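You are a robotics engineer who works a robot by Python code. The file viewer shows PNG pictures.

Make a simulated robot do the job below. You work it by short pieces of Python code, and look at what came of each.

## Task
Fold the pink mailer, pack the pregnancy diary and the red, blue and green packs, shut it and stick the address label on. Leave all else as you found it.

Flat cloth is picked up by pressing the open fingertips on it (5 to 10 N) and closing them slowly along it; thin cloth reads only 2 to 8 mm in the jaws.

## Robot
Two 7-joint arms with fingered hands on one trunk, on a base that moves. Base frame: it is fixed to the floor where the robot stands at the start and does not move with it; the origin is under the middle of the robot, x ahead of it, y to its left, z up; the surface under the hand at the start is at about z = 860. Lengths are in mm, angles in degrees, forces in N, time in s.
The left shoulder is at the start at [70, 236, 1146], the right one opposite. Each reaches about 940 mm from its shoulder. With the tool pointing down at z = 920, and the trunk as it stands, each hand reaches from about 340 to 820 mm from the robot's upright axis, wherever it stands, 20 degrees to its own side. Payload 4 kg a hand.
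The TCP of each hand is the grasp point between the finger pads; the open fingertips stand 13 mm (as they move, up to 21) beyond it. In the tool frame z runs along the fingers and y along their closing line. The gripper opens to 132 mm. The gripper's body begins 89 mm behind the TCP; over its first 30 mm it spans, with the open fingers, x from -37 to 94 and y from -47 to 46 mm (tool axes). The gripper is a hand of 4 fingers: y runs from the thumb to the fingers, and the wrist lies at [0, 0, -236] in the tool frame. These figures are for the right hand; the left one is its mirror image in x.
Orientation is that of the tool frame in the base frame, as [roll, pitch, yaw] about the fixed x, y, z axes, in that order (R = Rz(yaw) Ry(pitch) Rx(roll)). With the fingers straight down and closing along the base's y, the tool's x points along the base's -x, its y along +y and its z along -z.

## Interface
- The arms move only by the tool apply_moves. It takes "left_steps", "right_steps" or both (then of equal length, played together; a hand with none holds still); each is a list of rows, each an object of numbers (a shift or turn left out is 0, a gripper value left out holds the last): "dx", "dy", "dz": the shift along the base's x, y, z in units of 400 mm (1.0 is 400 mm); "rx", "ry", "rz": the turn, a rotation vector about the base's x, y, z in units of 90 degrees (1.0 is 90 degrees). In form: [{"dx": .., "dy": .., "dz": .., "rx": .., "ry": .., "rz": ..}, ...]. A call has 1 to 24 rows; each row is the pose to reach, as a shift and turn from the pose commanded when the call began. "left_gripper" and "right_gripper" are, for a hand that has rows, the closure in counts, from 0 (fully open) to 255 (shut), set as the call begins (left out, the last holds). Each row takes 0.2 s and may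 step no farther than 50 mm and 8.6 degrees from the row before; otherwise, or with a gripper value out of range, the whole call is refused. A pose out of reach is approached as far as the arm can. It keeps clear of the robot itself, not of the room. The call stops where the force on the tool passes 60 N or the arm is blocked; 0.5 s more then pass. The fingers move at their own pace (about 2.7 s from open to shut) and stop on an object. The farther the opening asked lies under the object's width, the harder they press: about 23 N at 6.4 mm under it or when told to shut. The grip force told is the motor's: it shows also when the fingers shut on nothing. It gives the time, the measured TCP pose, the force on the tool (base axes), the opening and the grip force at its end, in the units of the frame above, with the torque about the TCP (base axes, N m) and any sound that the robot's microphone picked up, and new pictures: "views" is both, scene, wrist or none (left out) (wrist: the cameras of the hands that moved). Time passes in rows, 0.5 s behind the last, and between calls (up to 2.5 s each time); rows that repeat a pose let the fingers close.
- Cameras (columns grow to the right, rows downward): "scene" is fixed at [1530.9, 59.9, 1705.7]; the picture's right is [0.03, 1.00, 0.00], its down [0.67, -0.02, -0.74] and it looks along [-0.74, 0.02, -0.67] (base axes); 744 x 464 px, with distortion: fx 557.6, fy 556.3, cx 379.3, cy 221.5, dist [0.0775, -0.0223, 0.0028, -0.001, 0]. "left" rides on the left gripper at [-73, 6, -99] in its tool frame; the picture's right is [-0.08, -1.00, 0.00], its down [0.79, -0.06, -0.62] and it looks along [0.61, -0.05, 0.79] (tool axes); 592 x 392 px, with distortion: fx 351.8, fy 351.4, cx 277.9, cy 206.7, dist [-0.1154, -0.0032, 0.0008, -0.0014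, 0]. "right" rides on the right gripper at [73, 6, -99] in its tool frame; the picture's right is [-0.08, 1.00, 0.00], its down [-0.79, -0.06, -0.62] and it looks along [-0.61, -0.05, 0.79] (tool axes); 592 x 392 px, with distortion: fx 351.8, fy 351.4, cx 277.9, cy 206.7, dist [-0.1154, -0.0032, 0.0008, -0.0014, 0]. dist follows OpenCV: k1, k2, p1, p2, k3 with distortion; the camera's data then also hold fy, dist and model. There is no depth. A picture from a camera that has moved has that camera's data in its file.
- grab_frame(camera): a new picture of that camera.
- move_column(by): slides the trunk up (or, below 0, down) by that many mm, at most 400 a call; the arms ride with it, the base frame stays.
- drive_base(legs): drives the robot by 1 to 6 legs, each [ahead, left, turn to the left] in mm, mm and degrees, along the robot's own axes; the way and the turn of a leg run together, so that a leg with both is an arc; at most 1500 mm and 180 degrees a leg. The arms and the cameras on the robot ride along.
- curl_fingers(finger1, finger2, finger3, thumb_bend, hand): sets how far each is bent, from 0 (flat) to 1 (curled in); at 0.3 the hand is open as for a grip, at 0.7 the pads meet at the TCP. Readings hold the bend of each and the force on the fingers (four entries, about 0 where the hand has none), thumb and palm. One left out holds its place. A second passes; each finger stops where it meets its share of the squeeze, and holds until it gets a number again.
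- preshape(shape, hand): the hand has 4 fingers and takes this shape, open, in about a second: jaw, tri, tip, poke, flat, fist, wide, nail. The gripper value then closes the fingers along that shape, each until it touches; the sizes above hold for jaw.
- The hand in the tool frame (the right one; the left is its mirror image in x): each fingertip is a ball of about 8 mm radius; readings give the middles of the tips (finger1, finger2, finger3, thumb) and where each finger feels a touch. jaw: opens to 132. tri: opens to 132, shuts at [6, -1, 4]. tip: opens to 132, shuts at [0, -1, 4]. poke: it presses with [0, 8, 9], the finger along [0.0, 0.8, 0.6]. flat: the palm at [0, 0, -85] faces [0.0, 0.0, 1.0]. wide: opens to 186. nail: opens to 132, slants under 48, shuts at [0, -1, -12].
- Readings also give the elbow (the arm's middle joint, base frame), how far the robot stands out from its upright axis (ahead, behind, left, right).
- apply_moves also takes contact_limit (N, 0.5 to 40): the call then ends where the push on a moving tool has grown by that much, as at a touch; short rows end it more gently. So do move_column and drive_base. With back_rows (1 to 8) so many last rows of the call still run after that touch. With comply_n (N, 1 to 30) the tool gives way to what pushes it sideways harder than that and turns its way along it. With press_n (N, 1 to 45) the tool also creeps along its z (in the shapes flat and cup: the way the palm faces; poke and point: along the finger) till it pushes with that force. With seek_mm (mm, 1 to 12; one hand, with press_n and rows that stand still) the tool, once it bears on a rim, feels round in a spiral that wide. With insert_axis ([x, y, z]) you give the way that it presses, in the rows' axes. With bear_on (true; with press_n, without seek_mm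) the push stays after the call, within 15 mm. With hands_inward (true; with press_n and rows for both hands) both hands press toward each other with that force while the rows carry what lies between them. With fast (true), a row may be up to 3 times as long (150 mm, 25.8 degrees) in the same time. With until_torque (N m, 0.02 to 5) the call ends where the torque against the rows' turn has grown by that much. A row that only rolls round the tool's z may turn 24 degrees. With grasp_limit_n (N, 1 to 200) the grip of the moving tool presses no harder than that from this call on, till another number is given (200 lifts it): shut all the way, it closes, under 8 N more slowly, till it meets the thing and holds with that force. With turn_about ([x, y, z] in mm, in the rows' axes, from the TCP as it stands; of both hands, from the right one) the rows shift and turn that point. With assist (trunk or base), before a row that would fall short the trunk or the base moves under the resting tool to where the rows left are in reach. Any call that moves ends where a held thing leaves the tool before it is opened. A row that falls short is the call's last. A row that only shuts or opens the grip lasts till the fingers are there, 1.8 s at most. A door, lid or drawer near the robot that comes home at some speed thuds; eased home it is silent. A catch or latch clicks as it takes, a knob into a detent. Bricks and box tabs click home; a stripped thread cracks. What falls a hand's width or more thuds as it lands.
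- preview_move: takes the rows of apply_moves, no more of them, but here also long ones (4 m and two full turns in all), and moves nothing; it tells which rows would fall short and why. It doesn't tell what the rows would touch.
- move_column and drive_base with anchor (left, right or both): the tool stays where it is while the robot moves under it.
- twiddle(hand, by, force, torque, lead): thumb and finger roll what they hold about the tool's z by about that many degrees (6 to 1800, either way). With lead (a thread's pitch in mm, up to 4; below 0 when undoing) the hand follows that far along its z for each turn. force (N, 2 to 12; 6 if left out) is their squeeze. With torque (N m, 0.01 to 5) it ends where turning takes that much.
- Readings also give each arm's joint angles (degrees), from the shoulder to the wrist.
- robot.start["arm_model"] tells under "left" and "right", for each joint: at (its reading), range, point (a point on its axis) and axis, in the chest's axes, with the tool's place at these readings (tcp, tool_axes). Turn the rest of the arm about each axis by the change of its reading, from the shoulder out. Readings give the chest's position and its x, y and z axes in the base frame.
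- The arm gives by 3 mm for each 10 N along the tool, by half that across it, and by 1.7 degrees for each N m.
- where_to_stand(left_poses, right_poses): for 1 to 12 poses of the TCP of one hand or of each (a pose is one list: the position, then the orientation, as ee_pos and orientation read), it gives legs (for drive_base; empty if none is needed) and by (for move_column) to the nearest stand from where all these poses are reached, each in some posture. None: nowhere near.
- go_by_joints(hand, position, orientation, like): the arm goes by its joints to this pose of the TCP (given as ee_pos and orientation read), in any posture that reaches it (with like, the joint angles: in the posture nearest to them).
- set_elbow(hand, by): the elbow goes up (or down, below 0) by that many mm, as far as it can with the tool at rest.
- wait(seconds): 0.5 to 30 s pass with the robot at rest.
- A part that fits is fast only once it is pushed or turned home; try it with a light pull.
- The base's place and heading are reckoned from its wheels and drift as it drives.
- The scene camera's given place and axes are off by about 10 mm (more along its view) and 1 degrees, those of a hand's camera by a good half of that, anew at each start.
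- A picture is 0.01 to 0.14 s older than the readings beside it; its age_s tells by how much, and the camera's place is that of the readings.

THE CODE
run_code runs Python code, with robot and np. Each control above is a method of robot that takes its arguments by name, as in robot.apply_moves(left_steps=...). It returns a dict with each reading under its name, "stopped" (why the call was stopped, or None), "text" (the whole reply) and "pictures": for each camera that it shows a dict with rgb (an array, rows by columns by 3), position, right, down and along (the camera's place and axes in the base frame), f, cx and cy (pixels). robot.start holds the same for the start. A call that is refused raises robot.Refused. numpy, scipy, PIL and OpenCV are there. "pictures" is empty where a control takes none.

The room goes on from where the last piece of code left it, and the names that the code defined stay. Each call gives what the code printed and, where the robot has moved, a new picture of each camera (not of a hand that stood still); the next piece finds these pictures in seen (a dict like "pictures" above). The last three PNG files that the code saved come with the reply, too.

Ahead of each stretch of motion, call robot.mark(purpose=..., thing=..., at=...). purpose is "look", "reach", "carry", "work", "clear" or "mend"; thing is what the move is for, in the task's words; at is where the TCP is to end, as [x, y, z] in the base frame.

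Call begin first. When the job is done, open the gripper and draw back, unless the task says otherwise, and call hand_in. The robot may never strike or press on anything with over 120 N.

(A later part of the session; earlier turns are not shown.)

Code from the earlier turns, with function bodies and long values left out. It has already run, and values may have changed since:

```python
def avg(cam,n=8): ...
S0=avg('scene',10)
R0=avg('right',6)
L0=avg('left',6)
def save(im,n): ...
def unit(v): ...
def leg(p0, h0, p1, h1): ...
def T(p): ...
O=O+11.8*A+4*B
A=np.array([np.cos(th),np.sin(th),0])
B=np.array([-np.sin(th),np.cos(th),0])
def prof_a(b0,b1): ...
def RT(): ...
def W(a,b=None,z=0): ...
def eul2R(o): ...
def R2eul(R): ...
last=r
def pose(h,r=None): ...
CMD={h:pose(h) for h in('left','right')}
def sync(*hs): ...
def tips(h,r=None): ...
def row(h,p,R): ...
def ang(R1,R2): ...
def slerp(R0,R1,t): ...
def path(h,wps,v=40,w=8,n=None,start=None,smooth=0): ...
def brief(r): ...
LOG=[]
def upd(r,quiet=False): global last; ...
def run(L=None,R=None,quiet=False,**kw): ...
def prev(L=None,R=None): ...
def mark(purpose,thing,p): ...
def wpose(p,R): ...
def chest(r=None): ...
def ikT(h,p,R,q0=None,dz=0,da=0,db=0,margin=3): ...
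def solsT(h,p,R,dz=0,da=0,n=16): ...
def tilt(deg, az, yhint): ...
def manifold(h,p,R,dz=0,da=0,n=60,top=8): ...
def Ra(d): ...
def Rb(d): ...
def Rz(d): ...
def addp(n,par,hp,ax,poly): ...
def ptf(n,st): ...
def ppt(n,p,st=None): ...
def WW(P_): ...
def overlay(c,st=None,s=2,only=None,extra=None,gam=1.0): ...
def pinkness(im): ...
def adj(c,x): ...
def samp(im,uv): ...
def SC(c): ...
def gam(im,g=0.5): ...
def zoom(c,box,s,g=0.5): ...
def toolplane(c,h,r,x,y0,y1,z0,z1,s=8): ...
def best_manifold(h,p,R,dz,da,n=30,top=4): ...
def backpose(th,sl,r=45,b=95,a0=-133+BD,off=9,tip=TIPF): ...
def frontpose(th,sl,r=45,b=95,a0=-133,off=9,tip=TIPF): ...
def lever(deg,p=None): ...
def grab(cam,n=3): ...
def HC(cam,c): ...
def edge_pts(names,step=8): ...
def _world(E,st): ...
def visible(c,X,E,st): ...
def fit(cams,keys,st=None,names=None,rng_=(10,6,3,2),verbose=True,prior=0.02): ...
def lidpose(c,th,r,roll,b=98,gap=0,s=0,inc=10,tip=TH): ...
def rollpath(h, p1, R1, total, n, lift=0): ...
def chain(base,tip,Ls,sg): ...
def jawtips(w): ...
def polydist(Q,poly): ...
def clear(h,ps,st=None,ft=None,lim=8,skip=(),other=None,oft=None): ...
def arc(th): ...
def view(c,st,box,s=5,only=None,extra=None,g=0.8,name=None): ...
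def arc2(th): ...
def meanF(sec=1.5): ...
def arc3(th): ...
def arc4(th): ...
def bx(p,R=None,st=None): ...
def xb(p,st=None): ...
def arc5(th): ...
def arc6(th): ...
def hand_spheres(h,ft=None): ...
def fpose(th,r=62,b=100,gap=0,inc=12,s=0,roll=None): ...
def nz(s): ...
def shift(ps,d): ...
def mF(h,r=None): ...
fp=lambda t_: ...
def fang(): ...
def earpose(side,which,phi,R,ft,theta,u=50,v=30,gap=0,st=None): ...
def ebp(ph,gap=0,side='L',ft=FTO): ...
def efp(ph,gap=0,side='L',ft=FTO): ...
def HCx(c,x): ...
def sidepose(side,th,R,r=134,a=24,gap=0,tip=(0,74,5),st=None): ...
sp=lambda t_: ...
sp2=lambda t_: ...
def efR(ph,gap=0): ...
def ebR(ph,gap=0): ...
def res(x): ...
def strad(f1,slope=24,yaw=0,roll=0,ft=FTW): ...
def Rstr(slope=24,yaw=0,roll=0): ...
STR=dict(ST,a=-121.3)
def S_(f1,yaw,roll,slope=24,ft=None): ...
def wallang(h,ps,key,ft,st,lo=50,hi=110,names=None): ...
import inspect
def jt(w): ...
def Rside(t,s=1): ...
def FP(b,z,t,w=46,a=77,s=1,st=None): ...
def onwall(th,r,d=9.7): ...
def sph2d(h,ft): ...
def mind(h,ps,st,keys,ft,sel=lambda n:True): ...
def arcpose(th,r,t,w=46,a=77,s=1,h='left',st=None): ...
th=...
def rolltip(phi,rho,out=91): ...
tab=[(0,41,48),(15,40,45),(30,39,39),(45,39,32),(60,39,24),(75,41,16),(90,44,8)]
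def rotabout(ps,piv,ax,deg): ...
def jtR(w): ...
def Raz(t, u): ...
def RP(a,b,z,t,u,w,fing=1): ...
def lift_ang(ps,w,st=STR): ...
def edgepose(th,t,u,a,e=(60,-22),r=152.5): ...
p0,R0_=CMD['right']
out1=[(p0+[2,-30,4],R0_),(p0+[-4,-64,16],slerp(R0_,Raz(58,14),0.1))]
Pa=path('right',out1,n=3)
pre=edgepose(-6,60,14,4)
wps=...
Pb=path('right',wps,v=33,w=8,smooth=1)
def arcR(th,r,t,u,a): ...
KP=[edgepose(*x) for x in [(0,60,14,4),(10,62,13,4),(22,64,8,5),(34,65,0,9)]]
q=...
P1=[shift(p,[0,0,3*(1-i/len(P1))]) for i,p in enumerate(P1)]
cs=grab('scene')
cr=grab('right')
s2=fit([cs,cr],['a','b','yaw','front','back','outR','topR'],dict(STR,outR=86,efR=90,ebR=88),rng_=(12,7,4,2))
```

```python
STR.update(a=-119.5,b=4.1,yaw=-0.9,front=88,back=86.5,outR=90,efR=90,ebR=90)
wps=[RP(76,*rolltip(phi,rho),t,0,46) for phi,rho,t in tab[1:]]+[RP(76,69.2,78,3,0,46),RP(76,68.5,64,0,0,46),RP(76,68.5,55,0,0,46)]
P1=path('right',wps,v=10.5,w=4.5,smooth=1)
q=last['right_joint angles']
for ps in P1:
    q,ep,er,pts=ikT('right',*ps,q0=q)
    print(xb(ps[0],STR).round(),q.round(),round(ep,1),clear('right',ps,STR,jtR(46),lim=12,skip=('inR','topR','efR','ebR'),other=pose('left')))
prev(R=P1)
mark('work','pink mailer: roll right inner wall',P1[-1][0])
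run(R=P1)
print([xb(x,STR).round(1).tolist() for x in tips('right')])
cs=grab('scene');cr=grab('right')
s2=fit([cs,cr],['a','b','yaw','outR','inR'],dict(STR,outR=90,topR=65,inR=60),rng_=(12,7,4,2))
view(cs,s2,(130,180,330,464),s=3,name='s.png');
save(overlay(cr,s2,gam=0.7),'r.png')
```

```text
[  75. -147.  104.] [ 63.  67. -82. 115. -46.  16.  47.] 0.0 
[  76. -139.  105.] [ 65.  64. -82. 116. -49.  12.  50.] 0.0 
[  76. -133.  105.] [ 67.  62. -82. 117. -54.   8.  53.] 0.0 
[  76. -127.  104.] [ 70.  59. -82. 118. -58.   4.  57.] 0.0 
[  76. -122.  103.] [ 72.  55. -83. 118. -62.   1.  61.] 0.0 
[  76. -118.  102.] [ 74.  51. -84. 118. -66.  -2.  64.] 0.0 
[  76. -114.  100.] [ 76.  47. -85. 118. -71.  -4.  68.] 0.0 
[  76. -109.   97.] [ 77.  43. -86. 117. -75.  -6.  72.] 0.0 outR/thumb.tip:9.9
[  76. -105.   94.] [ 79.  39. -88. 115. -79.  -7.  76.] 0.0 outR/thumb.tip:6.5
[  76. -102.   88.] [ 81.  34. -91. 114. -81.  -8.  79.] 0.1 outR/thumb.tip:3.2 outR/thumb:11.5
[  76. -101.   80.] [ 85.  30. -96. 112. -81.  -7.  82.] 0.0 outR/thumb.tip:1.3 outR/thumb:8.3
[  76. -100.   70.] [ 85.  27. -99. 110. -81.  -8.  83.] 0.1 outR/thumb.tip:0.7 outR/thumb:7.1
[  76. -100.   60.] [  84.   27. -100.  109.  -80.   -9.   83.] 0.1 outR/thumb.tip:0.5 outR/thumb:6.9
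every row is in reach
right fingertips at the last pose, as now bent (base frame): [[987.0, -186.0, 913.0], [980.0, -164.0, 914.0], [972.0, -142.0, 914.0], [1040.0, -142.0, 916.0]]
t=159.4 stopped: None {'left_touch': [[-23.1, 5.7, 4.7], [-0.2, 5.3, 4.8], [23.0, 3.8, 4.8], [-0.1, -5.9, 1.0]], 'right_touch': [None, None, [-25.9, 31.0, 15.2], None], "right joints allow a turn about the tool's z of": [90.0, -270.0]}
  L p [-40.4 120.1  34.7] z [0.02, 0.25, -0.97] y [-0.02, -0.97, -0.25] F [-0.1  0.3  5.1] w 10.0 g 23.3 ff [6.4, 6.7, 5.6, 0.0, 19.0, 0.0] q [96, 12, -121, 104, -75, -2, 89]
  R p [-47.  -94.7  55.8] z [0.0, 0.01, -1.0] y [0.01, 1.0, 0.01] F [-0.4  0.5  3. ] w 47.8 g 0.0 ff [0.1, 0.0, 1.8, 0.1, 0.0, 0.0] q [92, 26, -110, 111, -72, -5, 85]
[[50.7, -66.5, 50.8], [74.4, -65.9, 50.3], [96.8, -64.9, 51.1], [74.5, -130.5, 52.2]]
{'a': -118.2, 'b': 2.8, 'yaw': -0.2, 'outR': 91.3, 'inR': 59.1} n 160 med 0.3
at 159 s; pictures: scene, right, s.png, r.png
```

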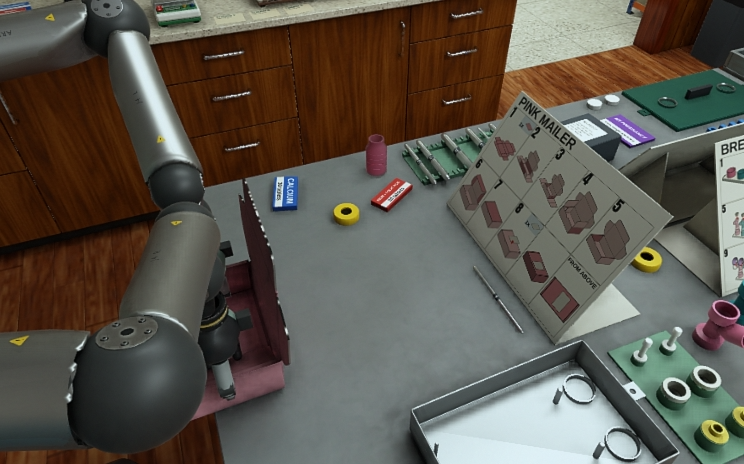

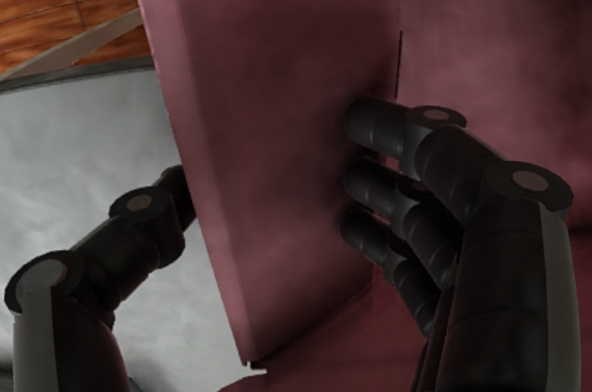

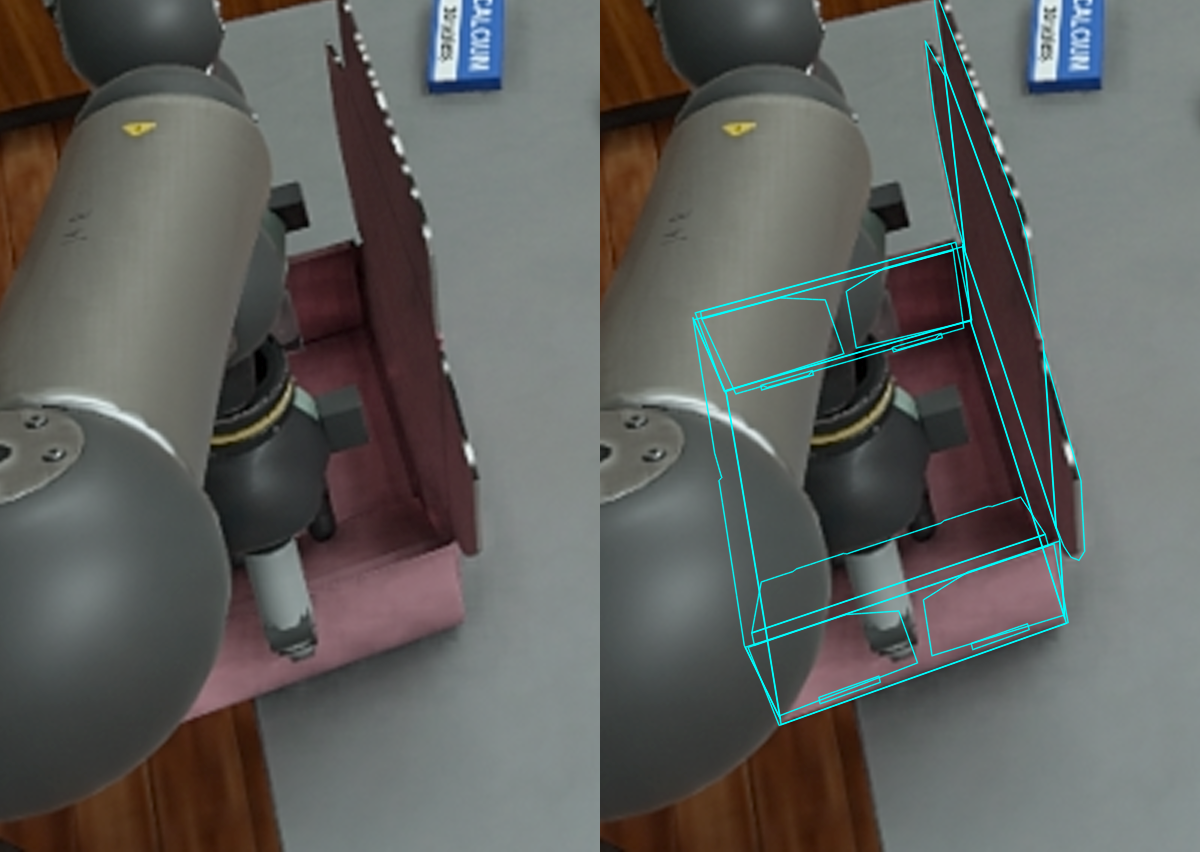

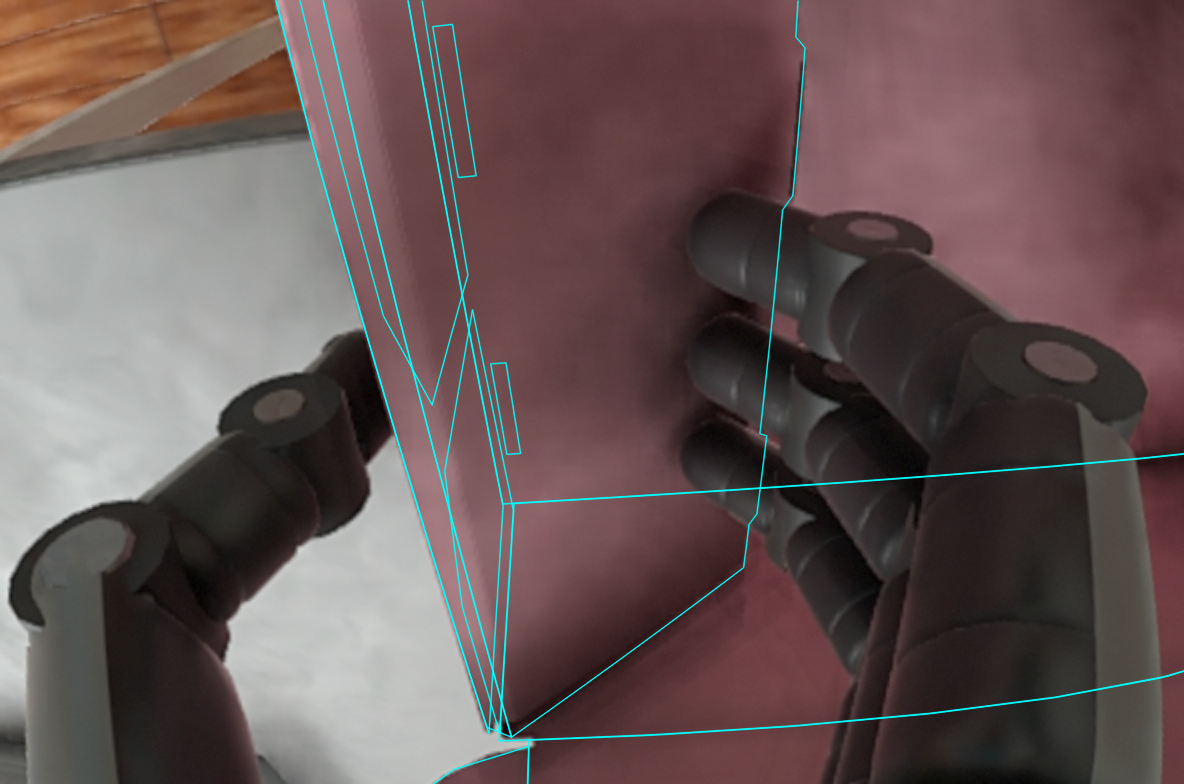

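```python
sync('right')
def RT_(a,b,z,t): return bx([a,-b,z],Rside(t,-1),STR)
P1=path('right',[RT_(75.5,105,42,0),RT_(75.5,110,36,1),RT_(75.5,113.5,35.5,5),RT_(75.5,116,36,8)],n=9)
mark('work','pink mailer: press right inner wall against the ears',P1[-1][0])
run(R=P1,right_gripper=255,grasp_limit_n=26)
print([xb(x,STR).round(1).tolist() for x in tips('right')])
cr=grab('right'); save(zoom(cr,(0,0,592,392),2,0.7),'r.png')
```

```text
t=161.7 stopped: None {'left_touch': [[-22.7, 6.3, 5.1], [-0.1, 5.5, 5.7], [23.2, 4.6, 4.7], [-0.3, -5.3, 0.6]], 'right_touch': [[22.5, 19.2, 4.7], [0.1, 18.4, 5.0], [-23.1, 20.7, 5.4], [0.1, -3.5, 2.5]], "right joints allow a turn about the tool's z of": [100.0, -260.0]}
  L p [-39.  119.3  34.9] z [0.02, 0.26, -0.97] y [-0.02, -0.97, -0.26] F [-0.2  2.3  6.5] w 10.0 g 23.6 ff [6.3, 6.5, 5.7, 0.0, 20.4, 0.1] q [96, 12, -121, 104, -75, -2, 89]
  R p [ -44.8 -114.2   38.4] z [-0.0, 0.13, -0.99] y [0.02, 0.99, 0.13] F [-0.4 -2.8  0. ] w 24.6 g 23.2 ff [4.9, 4.8, 4.2, 0.0, 17.6, 0.0] q [89, 35, -110, 113, -64, -7, 77]
[[53.5, -92.6, 37.5], [75.7, -91.4, 36.8], [98.9, -90.8, 36.4], [76.1, -127.4, 36.2]]
at 162 s; pictures: scene, right, r.png
```

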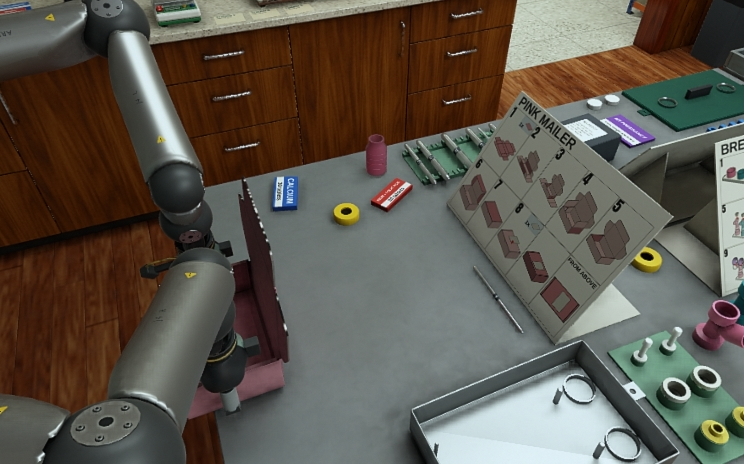

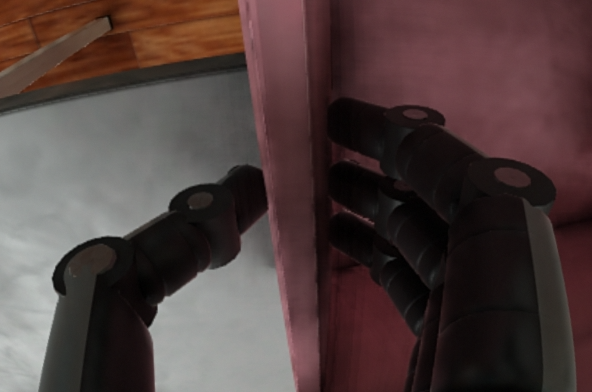

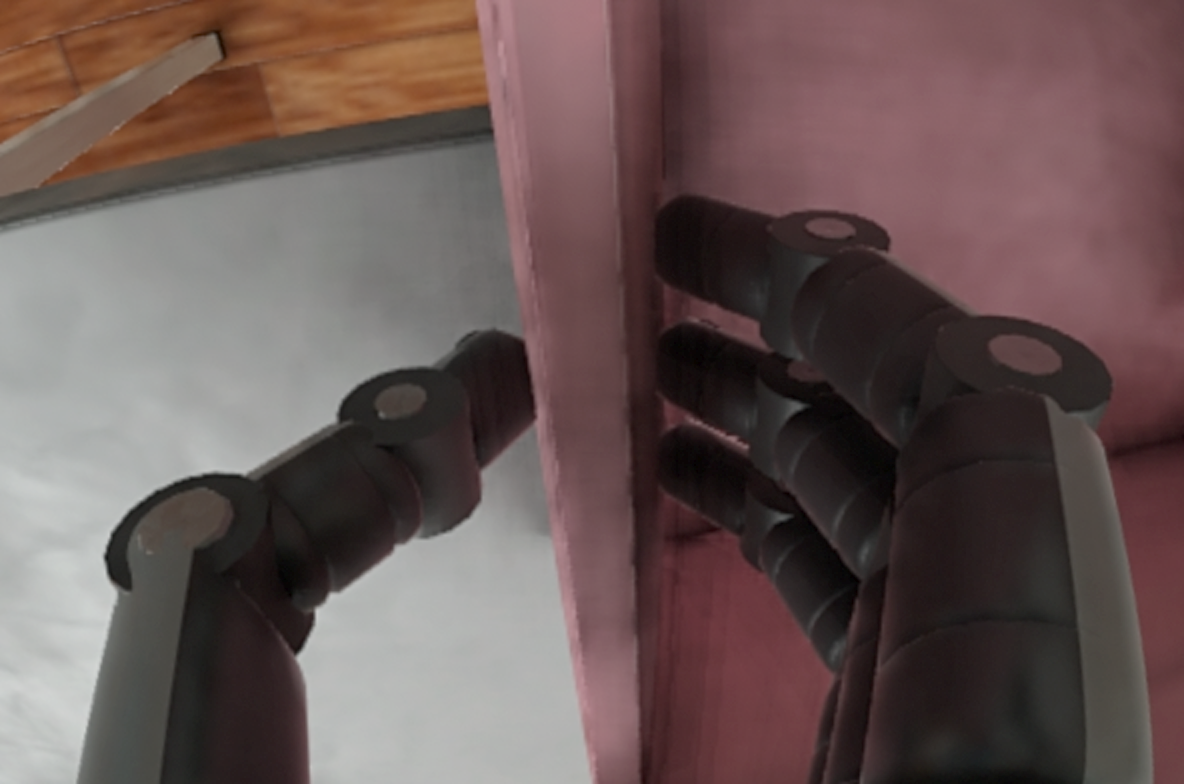

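```python
p,R=CMD['right']; pm,Rm=pose('right'); piv=p+R@np.array([0,-3.5,2.5])
axR=Rz(STR['yaw'])@np.array([1.,0,0]); bbR=Rz(STR['yaw'])@np.array([0,1.,0])
e=shift(rotabout((p,R),piv,axR,9),-bbR*1.0+[0,0,1.0]); print(e[1].round(2))
P1=path('right',[e],n=5)
mark('work','pink mailer: press right inner wall against the ears',P1[-1][0])
run(R=P1)
print([xb(x,STR).round(1).tolist() for x in tips('right')])
cr=grab('right'); save(zoom(cr,(0,0,592,392),2,0.7),'r.png')
```

```text
[[-1.   0.   0. ]
 [ 0.   1.   0.3]
 [-0.   0.3 -1. ]]
t=163.3 stopped: None {'left_touch': [[-23.1, 5.6, 5.3], [-0.4, 5.7, 5.3], [22.2, 4.0, 4.8], [-0.6, -6.1, 1.3]], 'right_touch': [[23.1, 13.2, 2.7], [0.6, 13.6, 2.8], [-23.0, 15.3, 1.9], [-0.1, 1.4, 2.4]], "right joints allow a turn about the tool's z of": [110.0, -250.0]}
  L p [-39.8 122.   35. ] z [0.01, 0.25, -0.97] y [-0.02, -0.97, -0.25] F [0.1 4.6 6.3] w 10.0 g 22.6 ff [5.7, 6.4, 5.6, 0.0, 21.8, 0.0] q [96, 13, -121, 104, -75, -2, 89]
  R p [ -45.8 -118.9   39.5] z [0.0, 0.29, -0.96] y [0.02, 0.96, 0.29] F [-0.5 -6.2  0.1] w 17.6 g 23.1 ff [3.4, 3.7, 2.8, 0.1, 15.9, 0.1] q [86, 44, -109, 115, -56, -6, 68]
[[51.8, -102.9, 41.7], [76.1, -101.7, 41.8], [98.7, -100.9, 41.0], [75.9, -126.6, 38.4]]
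at 164 s; pictures: scene, right, r.png
```

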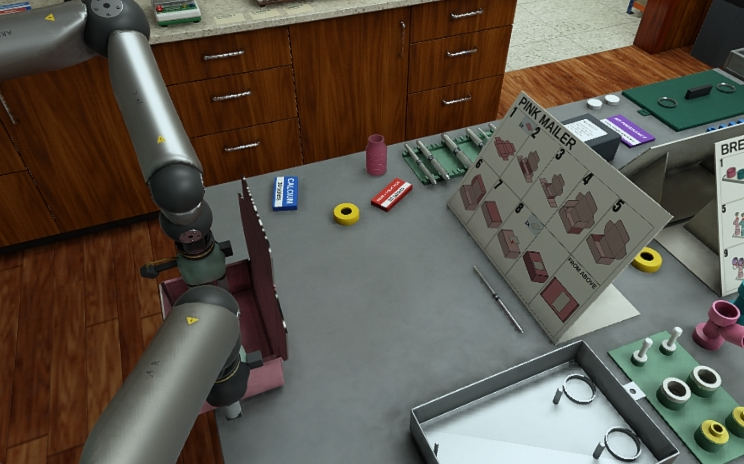

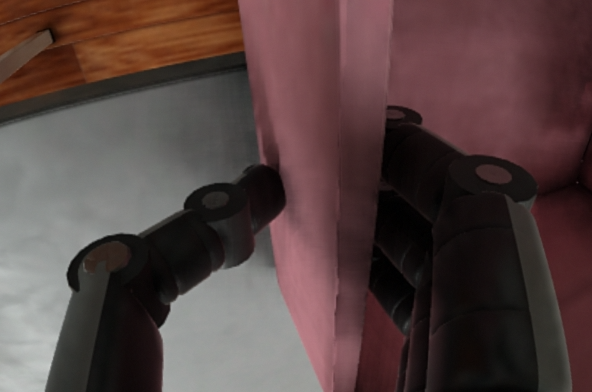

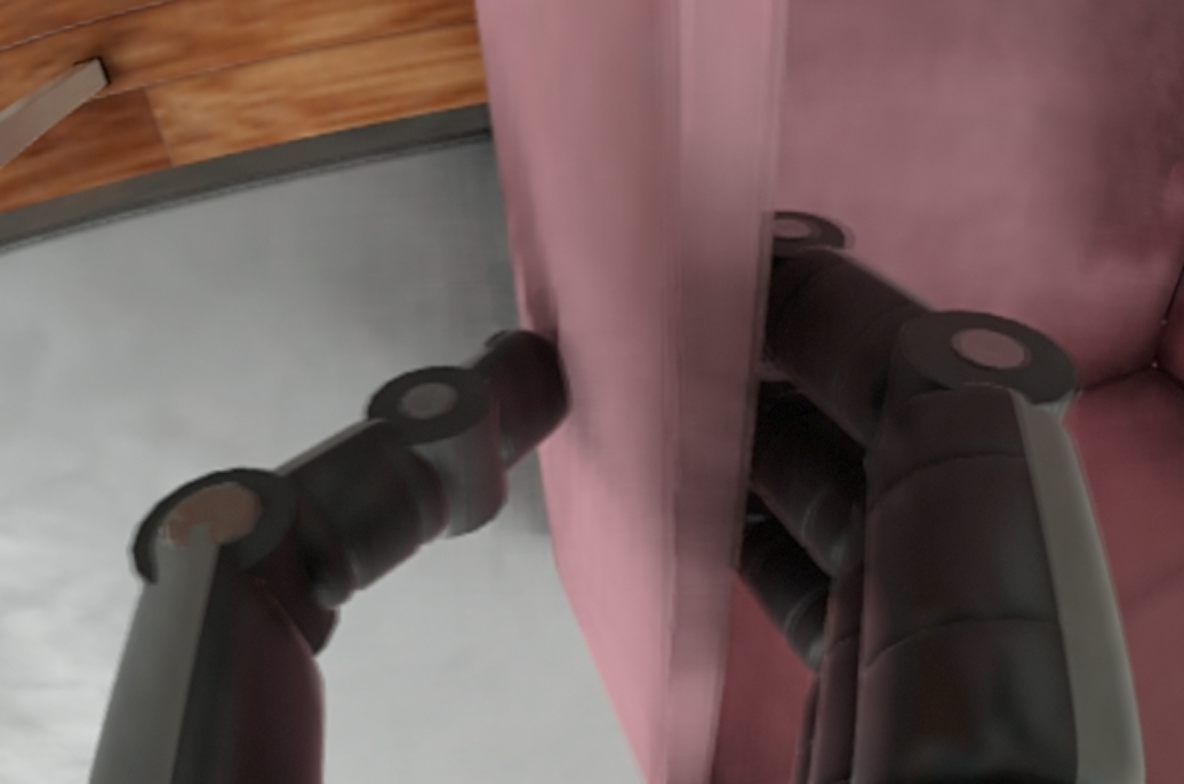

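```python
p,R=CMD['right']
e1=shift((p,R),-bbR*4.5)
piv=e1[0]+R@np.array([0,6,2.5])
e2=shift(rotabout(e1,piv,axR,-16),-bbR*2+[0,0,-4])
P1=path('right',[e1],n=2)+path('right',[e2],n=5,start=e1)
mark('work','pink mailer: press right tabs into slots',P1[-1][0])
run(R=P1)
print([xb(x,STR).round(1).tolist() for x in tips('right')])
cr=grab('right'); save(zoom(cr,(0,0,592,392),2,0.7),'r.png')
```

```text
t=165.6 stopped: None {'left_touch': [[-23.4, 6.5, 4.1], [0.5, 4.9, 5.1], [23.1, 3.9, 4.4], [0.2, -5.2, 0.8]], 'right_touch': [[22.9, 11.3, 3.6], [-0.3, 12.3, 4.7], [-22.9, 12.0, 3.0], [0.0, 2.5, 0.9]], "right joints allow a turn about the tool's z of": [90.0, -260.0]}
  L p [-39.7 120.6  34.1] z [0.01, 0.25, -0.97] y [-0.02, -0.97, -0.25] F [ 0.8 -0.6  5.9] w 10.0 g 23.3 ff [6.5, 7.0, 6.0, 0.0, 19.4, 0.0] q [96, 12, -121, 104, -74, -2, 89]
  R p [ -44.6 -121.    36.7] z [-0.0, 0.02, -1.0] y [0.02, 1.0, 0.02] F [ 0.1  1.9 -0.4] w 11.5 g 23.1 ff [5.3, 5.9, 4.9, 0.0, 13.9, 0.0] q [90, 30, -111, 111, -69, -8, 81]
[[53.4, -106.9, 33.0], [76.6, -107.2, 32.9], [100.2, -106.1, 33.5], [77.5, -128.1, 34.5]]
at 166 s; pictures: scene, right, r.png
```

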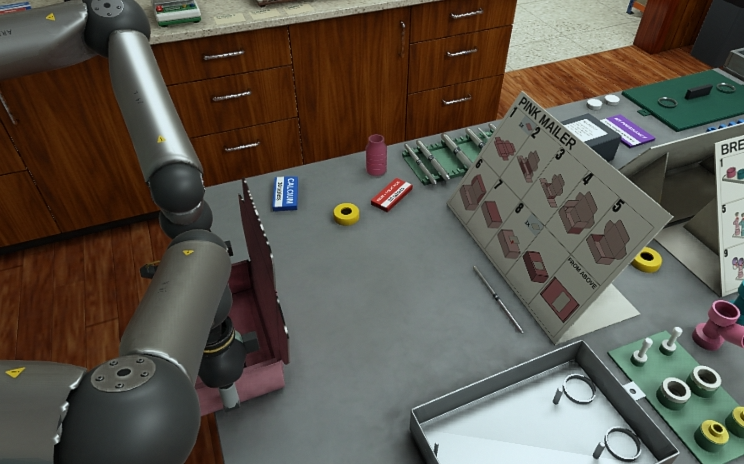

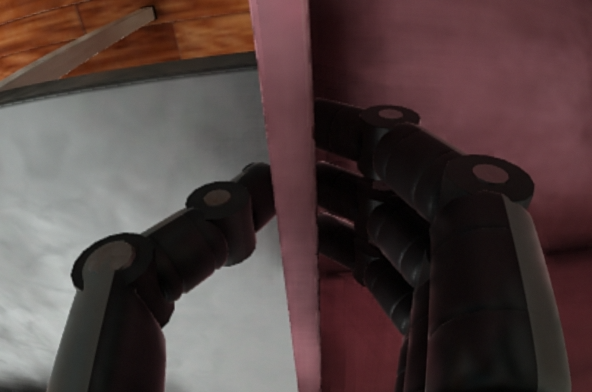

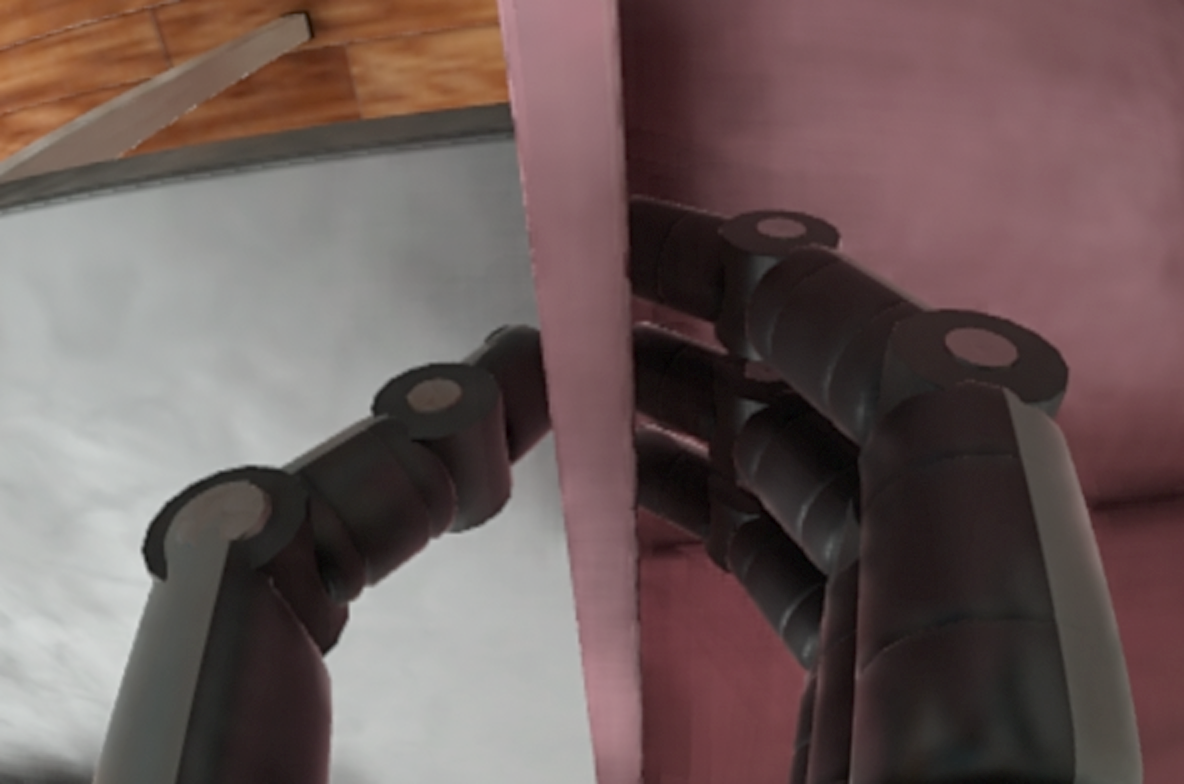

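```python
p,R=CMD['right']
piv=p+R@np.array([0,7,2.5])
e2=shift(rotabout((p,R),piv,axR,-13),[0,0,-10.5])
P1=path('right',[e2],n=7)
mark('work','pink mailer: press right tabs into slots',P1[-1][0])
run(R=P1)
print([xb(x,STR).round(1).tolist() for x in tips('right')])
cr=grab('right'); save(zoom(cr,(0,0,592,392),2,0.7),'r.png')
```

```text
t=167.5 stopped: None {'left_touch': [[-22.4, 6.2, 5.0], [0.0, 4.7, 4.5], [23.6, 4.0, 5.2], [0.7, -6.5, 1.2]], 'right_touch': [[22.4, 10.0, 3.8], [0.2, 11.4, 3.9], [-22.8, 12.2, 4.0], [0.0, 0.6, 1.1]], "right joints allow a turn about the tool's z of": [80.0, -270.0], 'heard': 'click, click'}
  L p [-39.8 120.1  34.1] z [0.02, 0.25, -0.97] y [-0.02, -0.97, -0.25] F [ 1.6 -1.5  6. ] w 9.9 g 22.9 ff [6.9, 7.7, 6.1, 0.0, 19.0, 0.1] q [95, 12, -121, 103, -74, -3, 89]
  R p [ -44.7 -119.    35.6] z [0.0, -0.21, -0.98] y [0.02, 0.98, -0.21] F [-0.4  1.4 16.6] w 11.0 g 22.9 ff [7.7, 7.6, 6.5, 0.0, 21.3, 0.0] q [95, 15, -120, 105, -73, -3, 90]
[[54.0, -106.8, 29.6], [77.1, -107.3, 29.2], [99.6, -105.8, 29.5], [76.5, -126.6, 34.0]]
at 167 s; pictures: scene, right, r.png
```

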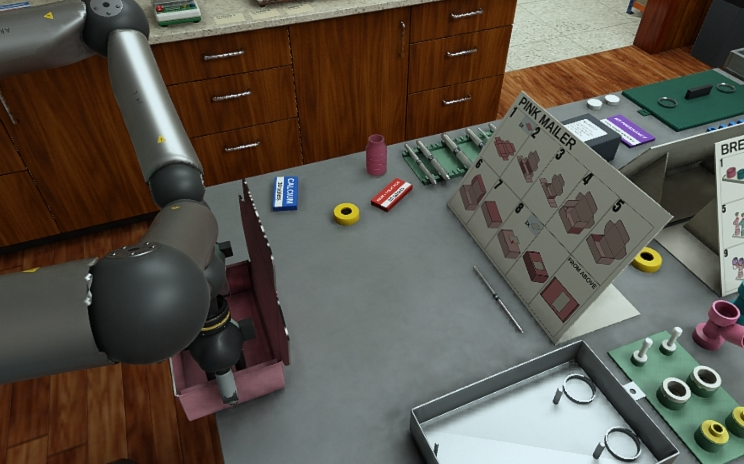

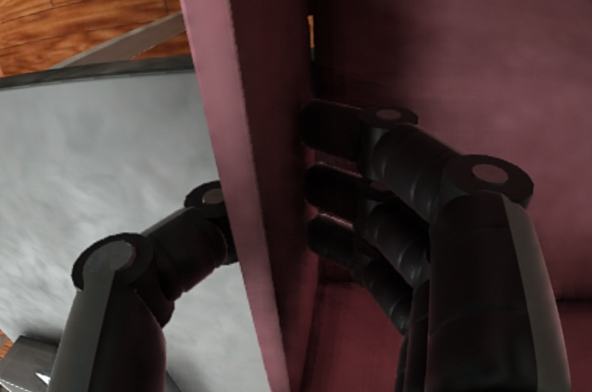

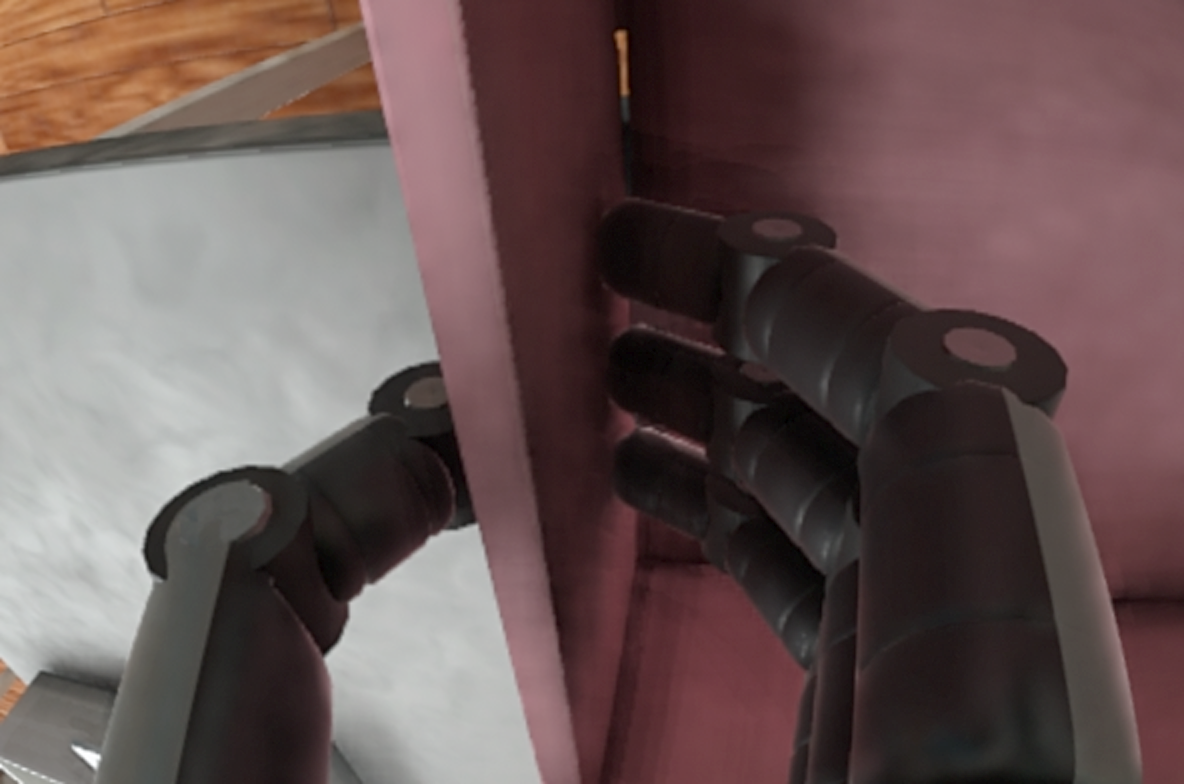

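```python
print(O,A,B,[T([x,y,860]).round() for x,y in[(230,530),(260,625),(250,770)]],T(cs['position']))
for r in LOG[:8]: print(r['t'],r['robot x, y, heading'],r['stopped'])
print(type(S0),type(L0))
save(zoom(L0,(0,0,592,392),2,0.8),'l.png'); save(zoom(R0,(0,0,592,392),2,0.8),'r.png'); save(zoom(S0,(0,0,744,464),2,0.8),'s.png')
```

```text
[ 902.2 -145.3    0. ] [-0.4  0.9  0. ] [-0.9 -0.4  0. ] [array([872., 384.,   0.]), array([950., 322.,   0.]), array([1089.,  279.,    0.])] [ -25.5 -650.3  845.8]
11.1 [1078.1, -599.8, 111.1] None
13.8 [1078.0, -599.7, 111.1] None
17.0 [1078.0, -599.7, 111.1] None
19.3 [1078.0, -599.7, 111.1] stopped in row 8 (right hand): the force on the tool changed by as much as was asked; the commanded pose now lies on the row's line, as far along as the tool got
23.3 [1078.0, -599.7, 111.1] None
24.2 [1078.0, -599.7, 111.1] None
28.7 [1078.0, -599.7, 111.1] None
30.1 [1078.0, -599.6, 111.1] stopped in row 5 (right hand): the held thing left the tool; the commanded pose is now the measured one
<class 'dict'> <class 'dict'>
at 167 s; pictures: l.png, r.png, s.png
```

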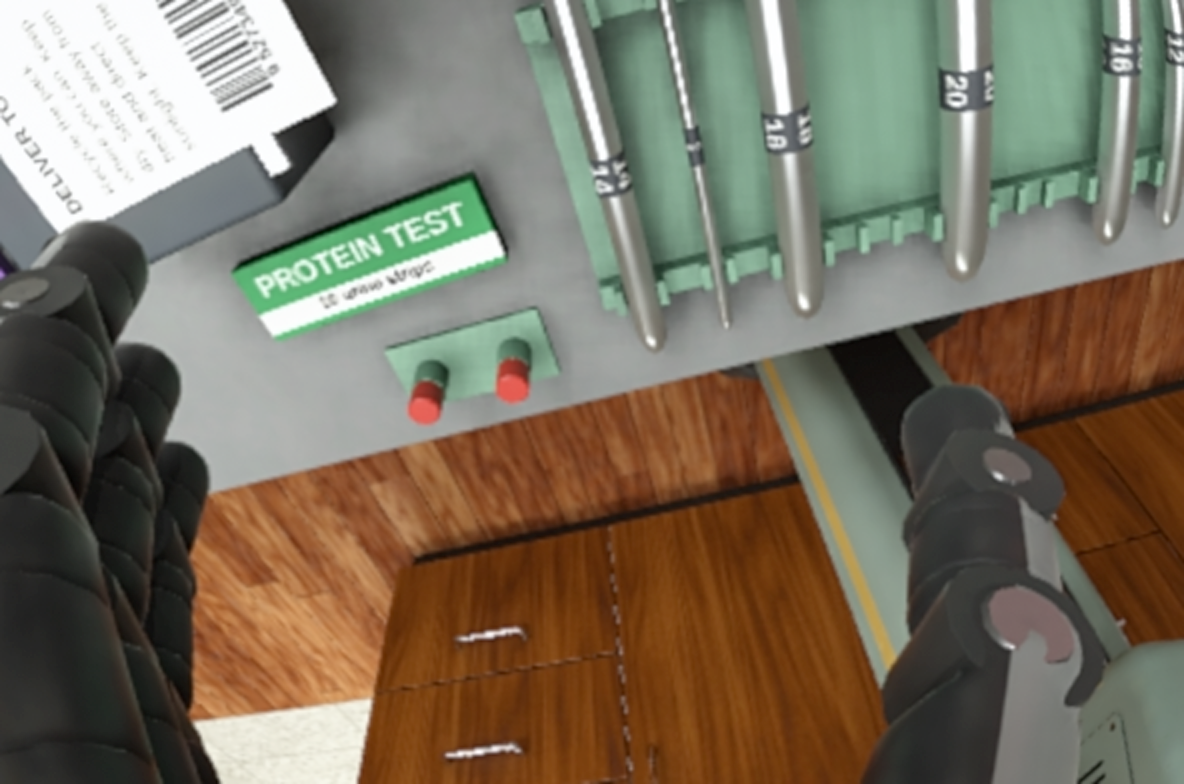

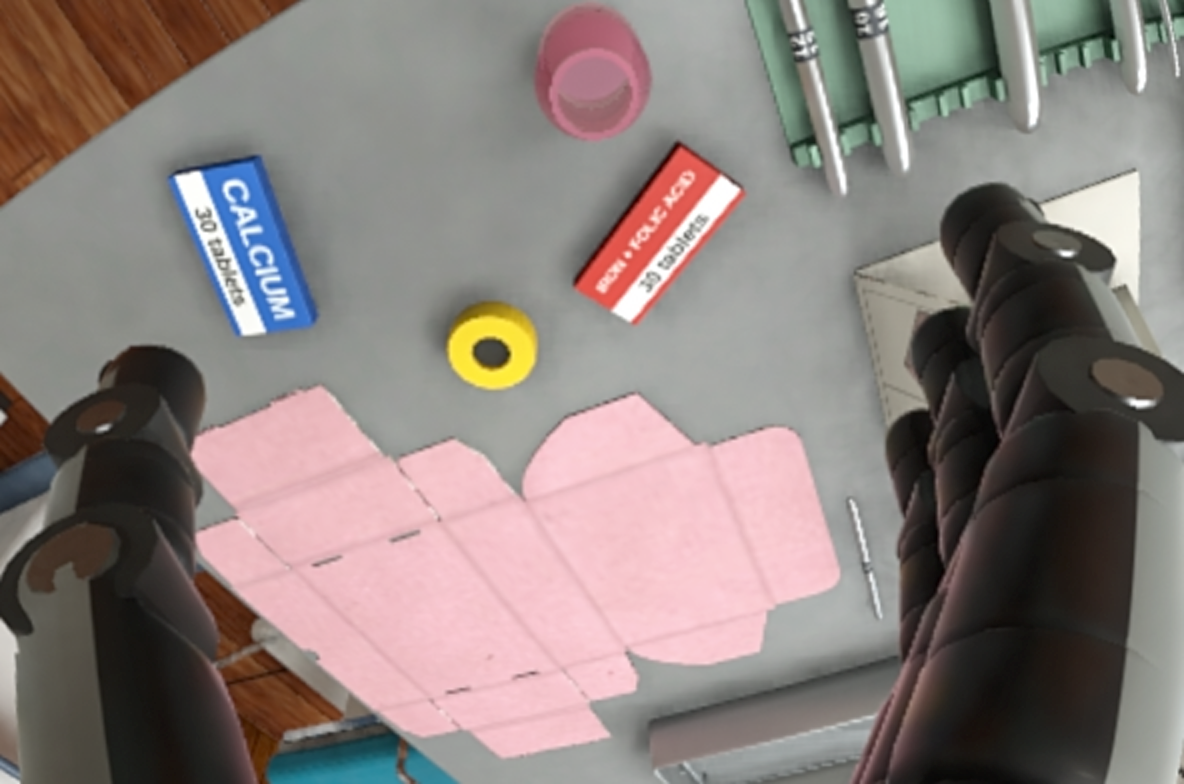

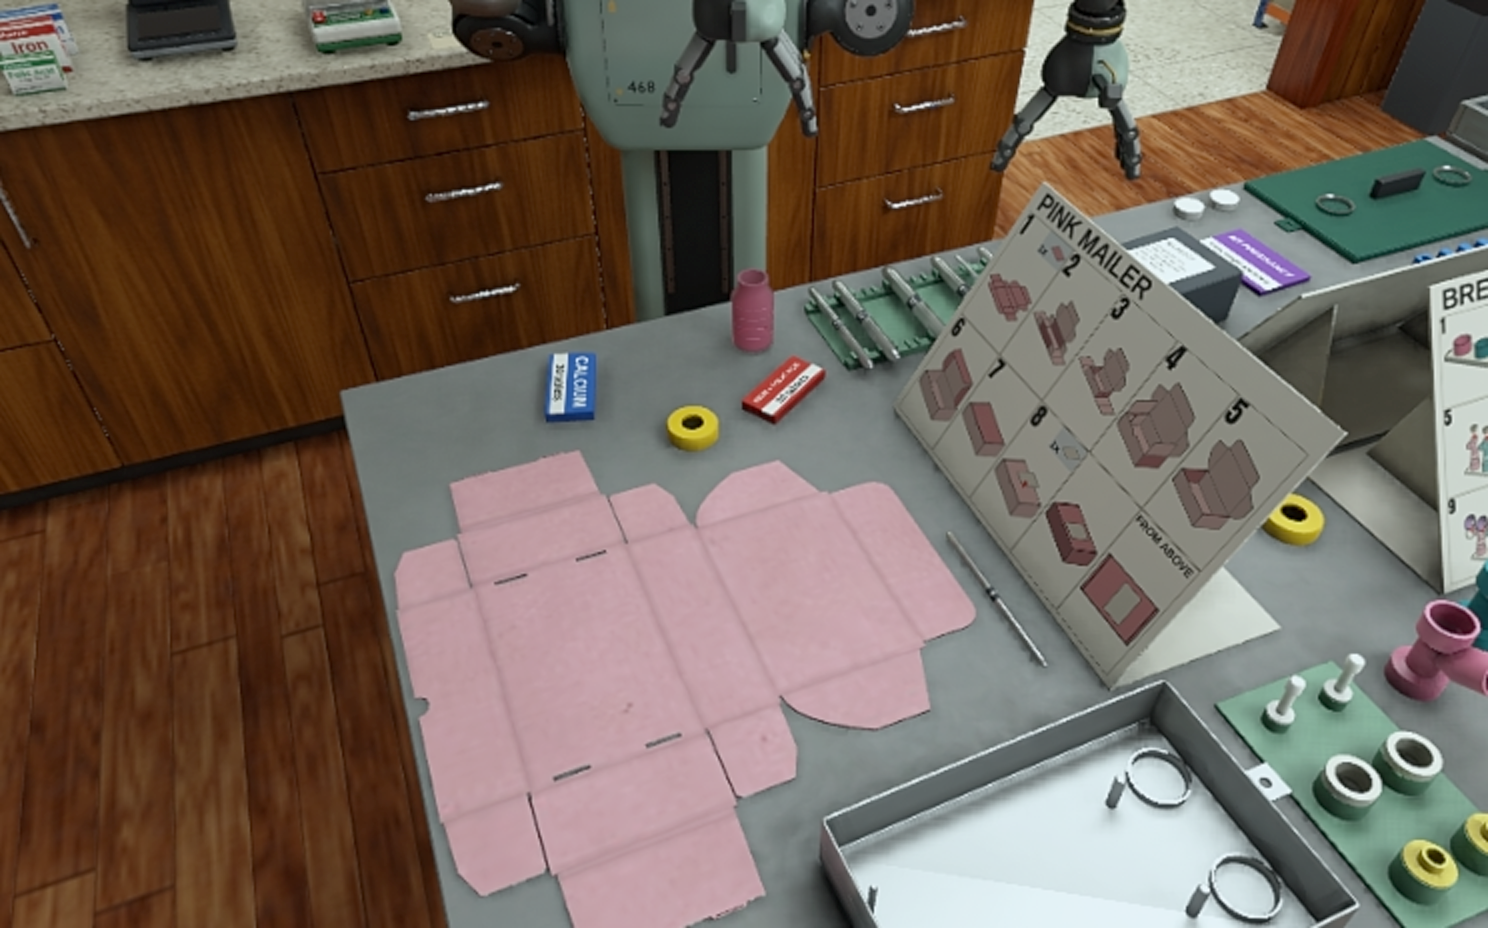

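```python
sync()
dl=np.array([118,0,50.]); 
wl=[shift(CMD['left'],[8,0,30]),shift(CMD['left'],dl+[0,0,2.5])]; wr=[shift(CMD['right'],[8,0,34]),shift(CMD['right'],dl+[0,0,6.5])]
PL=path('left',wl,n=7,smooth=1); PR=path('right',wr,n=7,smooth=1)
for a_,b_ in zip(PL,PR): print((a_[0]-CMD['left'][0]).round(1),(b_[0]-CMD['right'][0]).round(1))
prev(L=PL,R=PR)
x,y,h=last['robot x, y, heading']
hA=np.degrees(np.arctan2(A[1],A[0])); print(hA,th,T([x,y,860]))
poses=[((x,y),h),(W([-345,735,0])[:2],hA-45),(W([60,805,0])[:2],hA-90)]
legs=[leg(poses[i][0],poses[i][1],poses[i+1][0],poses[i+1][1]) for i in range(2)]; print(legs)
def simlegs(p,h,legs,n=12):
    p=np.array(p,float); out=[]
    for l in legs:
        for k in range(n*10):
            c,s=np.cos(np.radians(h+l[2]/n/20)),np.sin(np.radians(h+l[2]/n/20)); p=p+np.array([c*l[0]-s*l[1],s*l[0]+c*l[1]])/n/10; h+=l[2]/n/10
            if k%10==9: out.append((p.copy(),h))
    return out
for p,h_ in simlegs((x,y),h,legs,8):
    t_=T([*p,860]); d=np.hypot(max(-83-t_[0],0),max(t_[1]-479,0)); u=np.radians(h_-hA)
    print(t_[:2].round(),round(h_-hA),'table dist',round(d),'box centre',(t_[:2]+562*np.array([np.cos(u),np.sin(u)])).round())
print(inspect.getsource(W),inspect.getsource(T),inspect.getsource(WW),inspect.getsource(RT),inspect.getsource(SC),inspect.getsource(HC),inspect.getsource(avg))
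```

```text
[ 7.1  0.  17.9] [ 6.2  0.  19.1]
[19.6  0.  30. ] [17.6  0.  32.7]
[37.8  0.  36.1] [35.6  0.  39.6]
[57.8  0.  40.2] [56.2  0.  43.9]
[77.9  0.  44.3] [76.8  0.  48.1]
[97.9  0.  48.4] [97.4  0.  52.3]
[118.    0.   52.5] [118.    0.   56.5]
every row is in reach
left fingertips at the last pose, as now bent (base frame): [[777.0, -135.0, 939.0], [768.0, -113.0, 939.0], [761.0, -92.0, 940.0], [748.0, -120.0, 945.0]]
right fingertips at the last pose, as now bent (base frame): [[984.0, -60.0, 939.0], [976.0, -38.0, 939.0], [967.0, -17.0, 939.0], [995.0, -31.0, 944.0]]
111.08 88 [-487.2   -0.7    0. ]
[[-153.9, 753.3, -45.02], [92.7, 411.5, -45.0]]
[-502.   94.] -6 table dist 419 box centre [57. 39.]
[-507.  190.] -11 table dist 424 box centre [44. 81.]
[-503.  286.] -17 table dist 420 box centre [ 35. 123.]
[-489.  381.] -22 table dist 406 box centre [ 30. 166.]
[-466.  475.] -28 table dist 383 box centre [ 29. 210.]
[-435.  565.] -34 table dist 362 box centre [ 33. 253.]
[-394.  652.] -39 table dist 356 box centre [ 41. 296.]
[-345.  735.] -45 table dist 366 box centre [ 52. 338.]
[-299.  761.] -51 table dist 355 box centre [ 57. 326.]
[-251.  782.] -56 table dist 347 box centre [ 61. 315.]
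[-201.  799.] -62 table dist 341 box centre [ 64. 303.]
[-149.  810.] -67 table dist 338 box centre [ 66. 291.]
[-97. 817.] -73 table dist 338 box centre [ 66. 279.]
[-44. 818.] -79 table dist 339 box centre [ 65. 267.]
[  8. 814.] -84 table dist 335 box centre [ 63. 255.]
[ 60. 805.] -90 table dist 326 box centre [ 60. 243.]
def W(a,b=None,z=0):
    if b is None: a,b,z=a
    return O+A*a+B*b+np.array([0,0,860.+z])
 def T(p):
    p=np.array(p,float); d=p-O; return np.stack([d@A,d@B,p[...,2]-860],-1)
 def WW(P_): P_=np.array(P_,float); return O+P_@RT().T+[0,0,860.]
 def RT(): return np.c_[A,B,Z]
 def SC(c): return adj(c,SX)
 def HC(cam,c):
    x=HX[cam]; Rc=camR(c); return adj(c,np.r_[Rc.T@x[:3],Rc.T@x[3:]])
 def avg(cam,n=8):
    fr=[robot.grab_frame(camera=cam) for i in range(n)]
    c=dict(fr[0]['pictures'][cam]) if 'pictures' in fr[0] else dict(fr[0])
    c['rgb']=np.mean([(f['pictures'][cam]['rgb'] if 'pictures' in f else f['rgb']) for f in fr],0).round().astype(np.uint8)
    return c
at 167 s; pictures: scene
```

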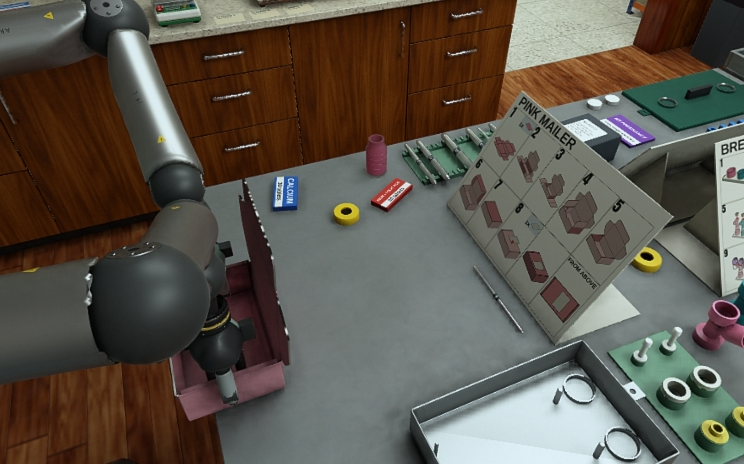

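```python
base=[(2,12),(12,28),(34,40),(62,46),(90,48),(114,48),(130,48),(135,48)]
PL=[shift(CMD['left'],[a_,0,z_+2.5]) for a_,z_ in base]; PR=[shift(CMD['right'],[a_,0,z_+6.5]) for a_,z_ in base]
mark('carry','pink mailer',PR[-1][0])
run(L=PL,R=PR); sync()
cs=grab('scene');cl=grab('left');cr=grab('right')
save(zoom(cs,(150,130,400,464),3,0.7),'s.png')
```

```text
t=170.6 stopped: None {'left_touch': [[-22.6, 7.0, 5.1], [-0.2, 4.7, 5.4], [22.9, 3.7, 4.6], [-0.8, -5.7, 1.0]], 'left hand out of reach, approached as far as the arm can': 'row 7 (row 7: the arm would meet the other arm; short by 9.0 mm and 0.0 degrees)', 'right_touch': [[22.6, 11.3, 5.2], [0.0, 12.5, 4.9], [-22.9, 12.9, 5.4], [0.0, 0.9, 1.2]], "left joints allow a turn about the tool's z of": [250.0, -30.0], "right joints allow a turn about the tool's z of": [40.0, -250.0]}
  L p [ 82.2 121.3  84.8] z [0.01, 0.25, -0.97] y [-0.02, -0.97, -0.25] F [ 0.8 -0.7 -1. ] w 9.8 g 22.8 ff [8.9, 7.4, 4.3, 0.0, 18.9, 0.0] q [112, -2, -144, 85, -52, 24, 81]
  R p [  85.2 -119.2   84.4] z [-0.0, -0.21, -0.98] y [0.02, 0.98, -0.21] F [-0.3  1.5 -0.3] w 10.2 g 22.8 ff [5.3, 7.5, 7.9, 0.1, 18.8, 0.1] q [110, 2, -140, 84, -56, 22, 79]
at 171 s; pictures: scene, right, left, s.png
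```

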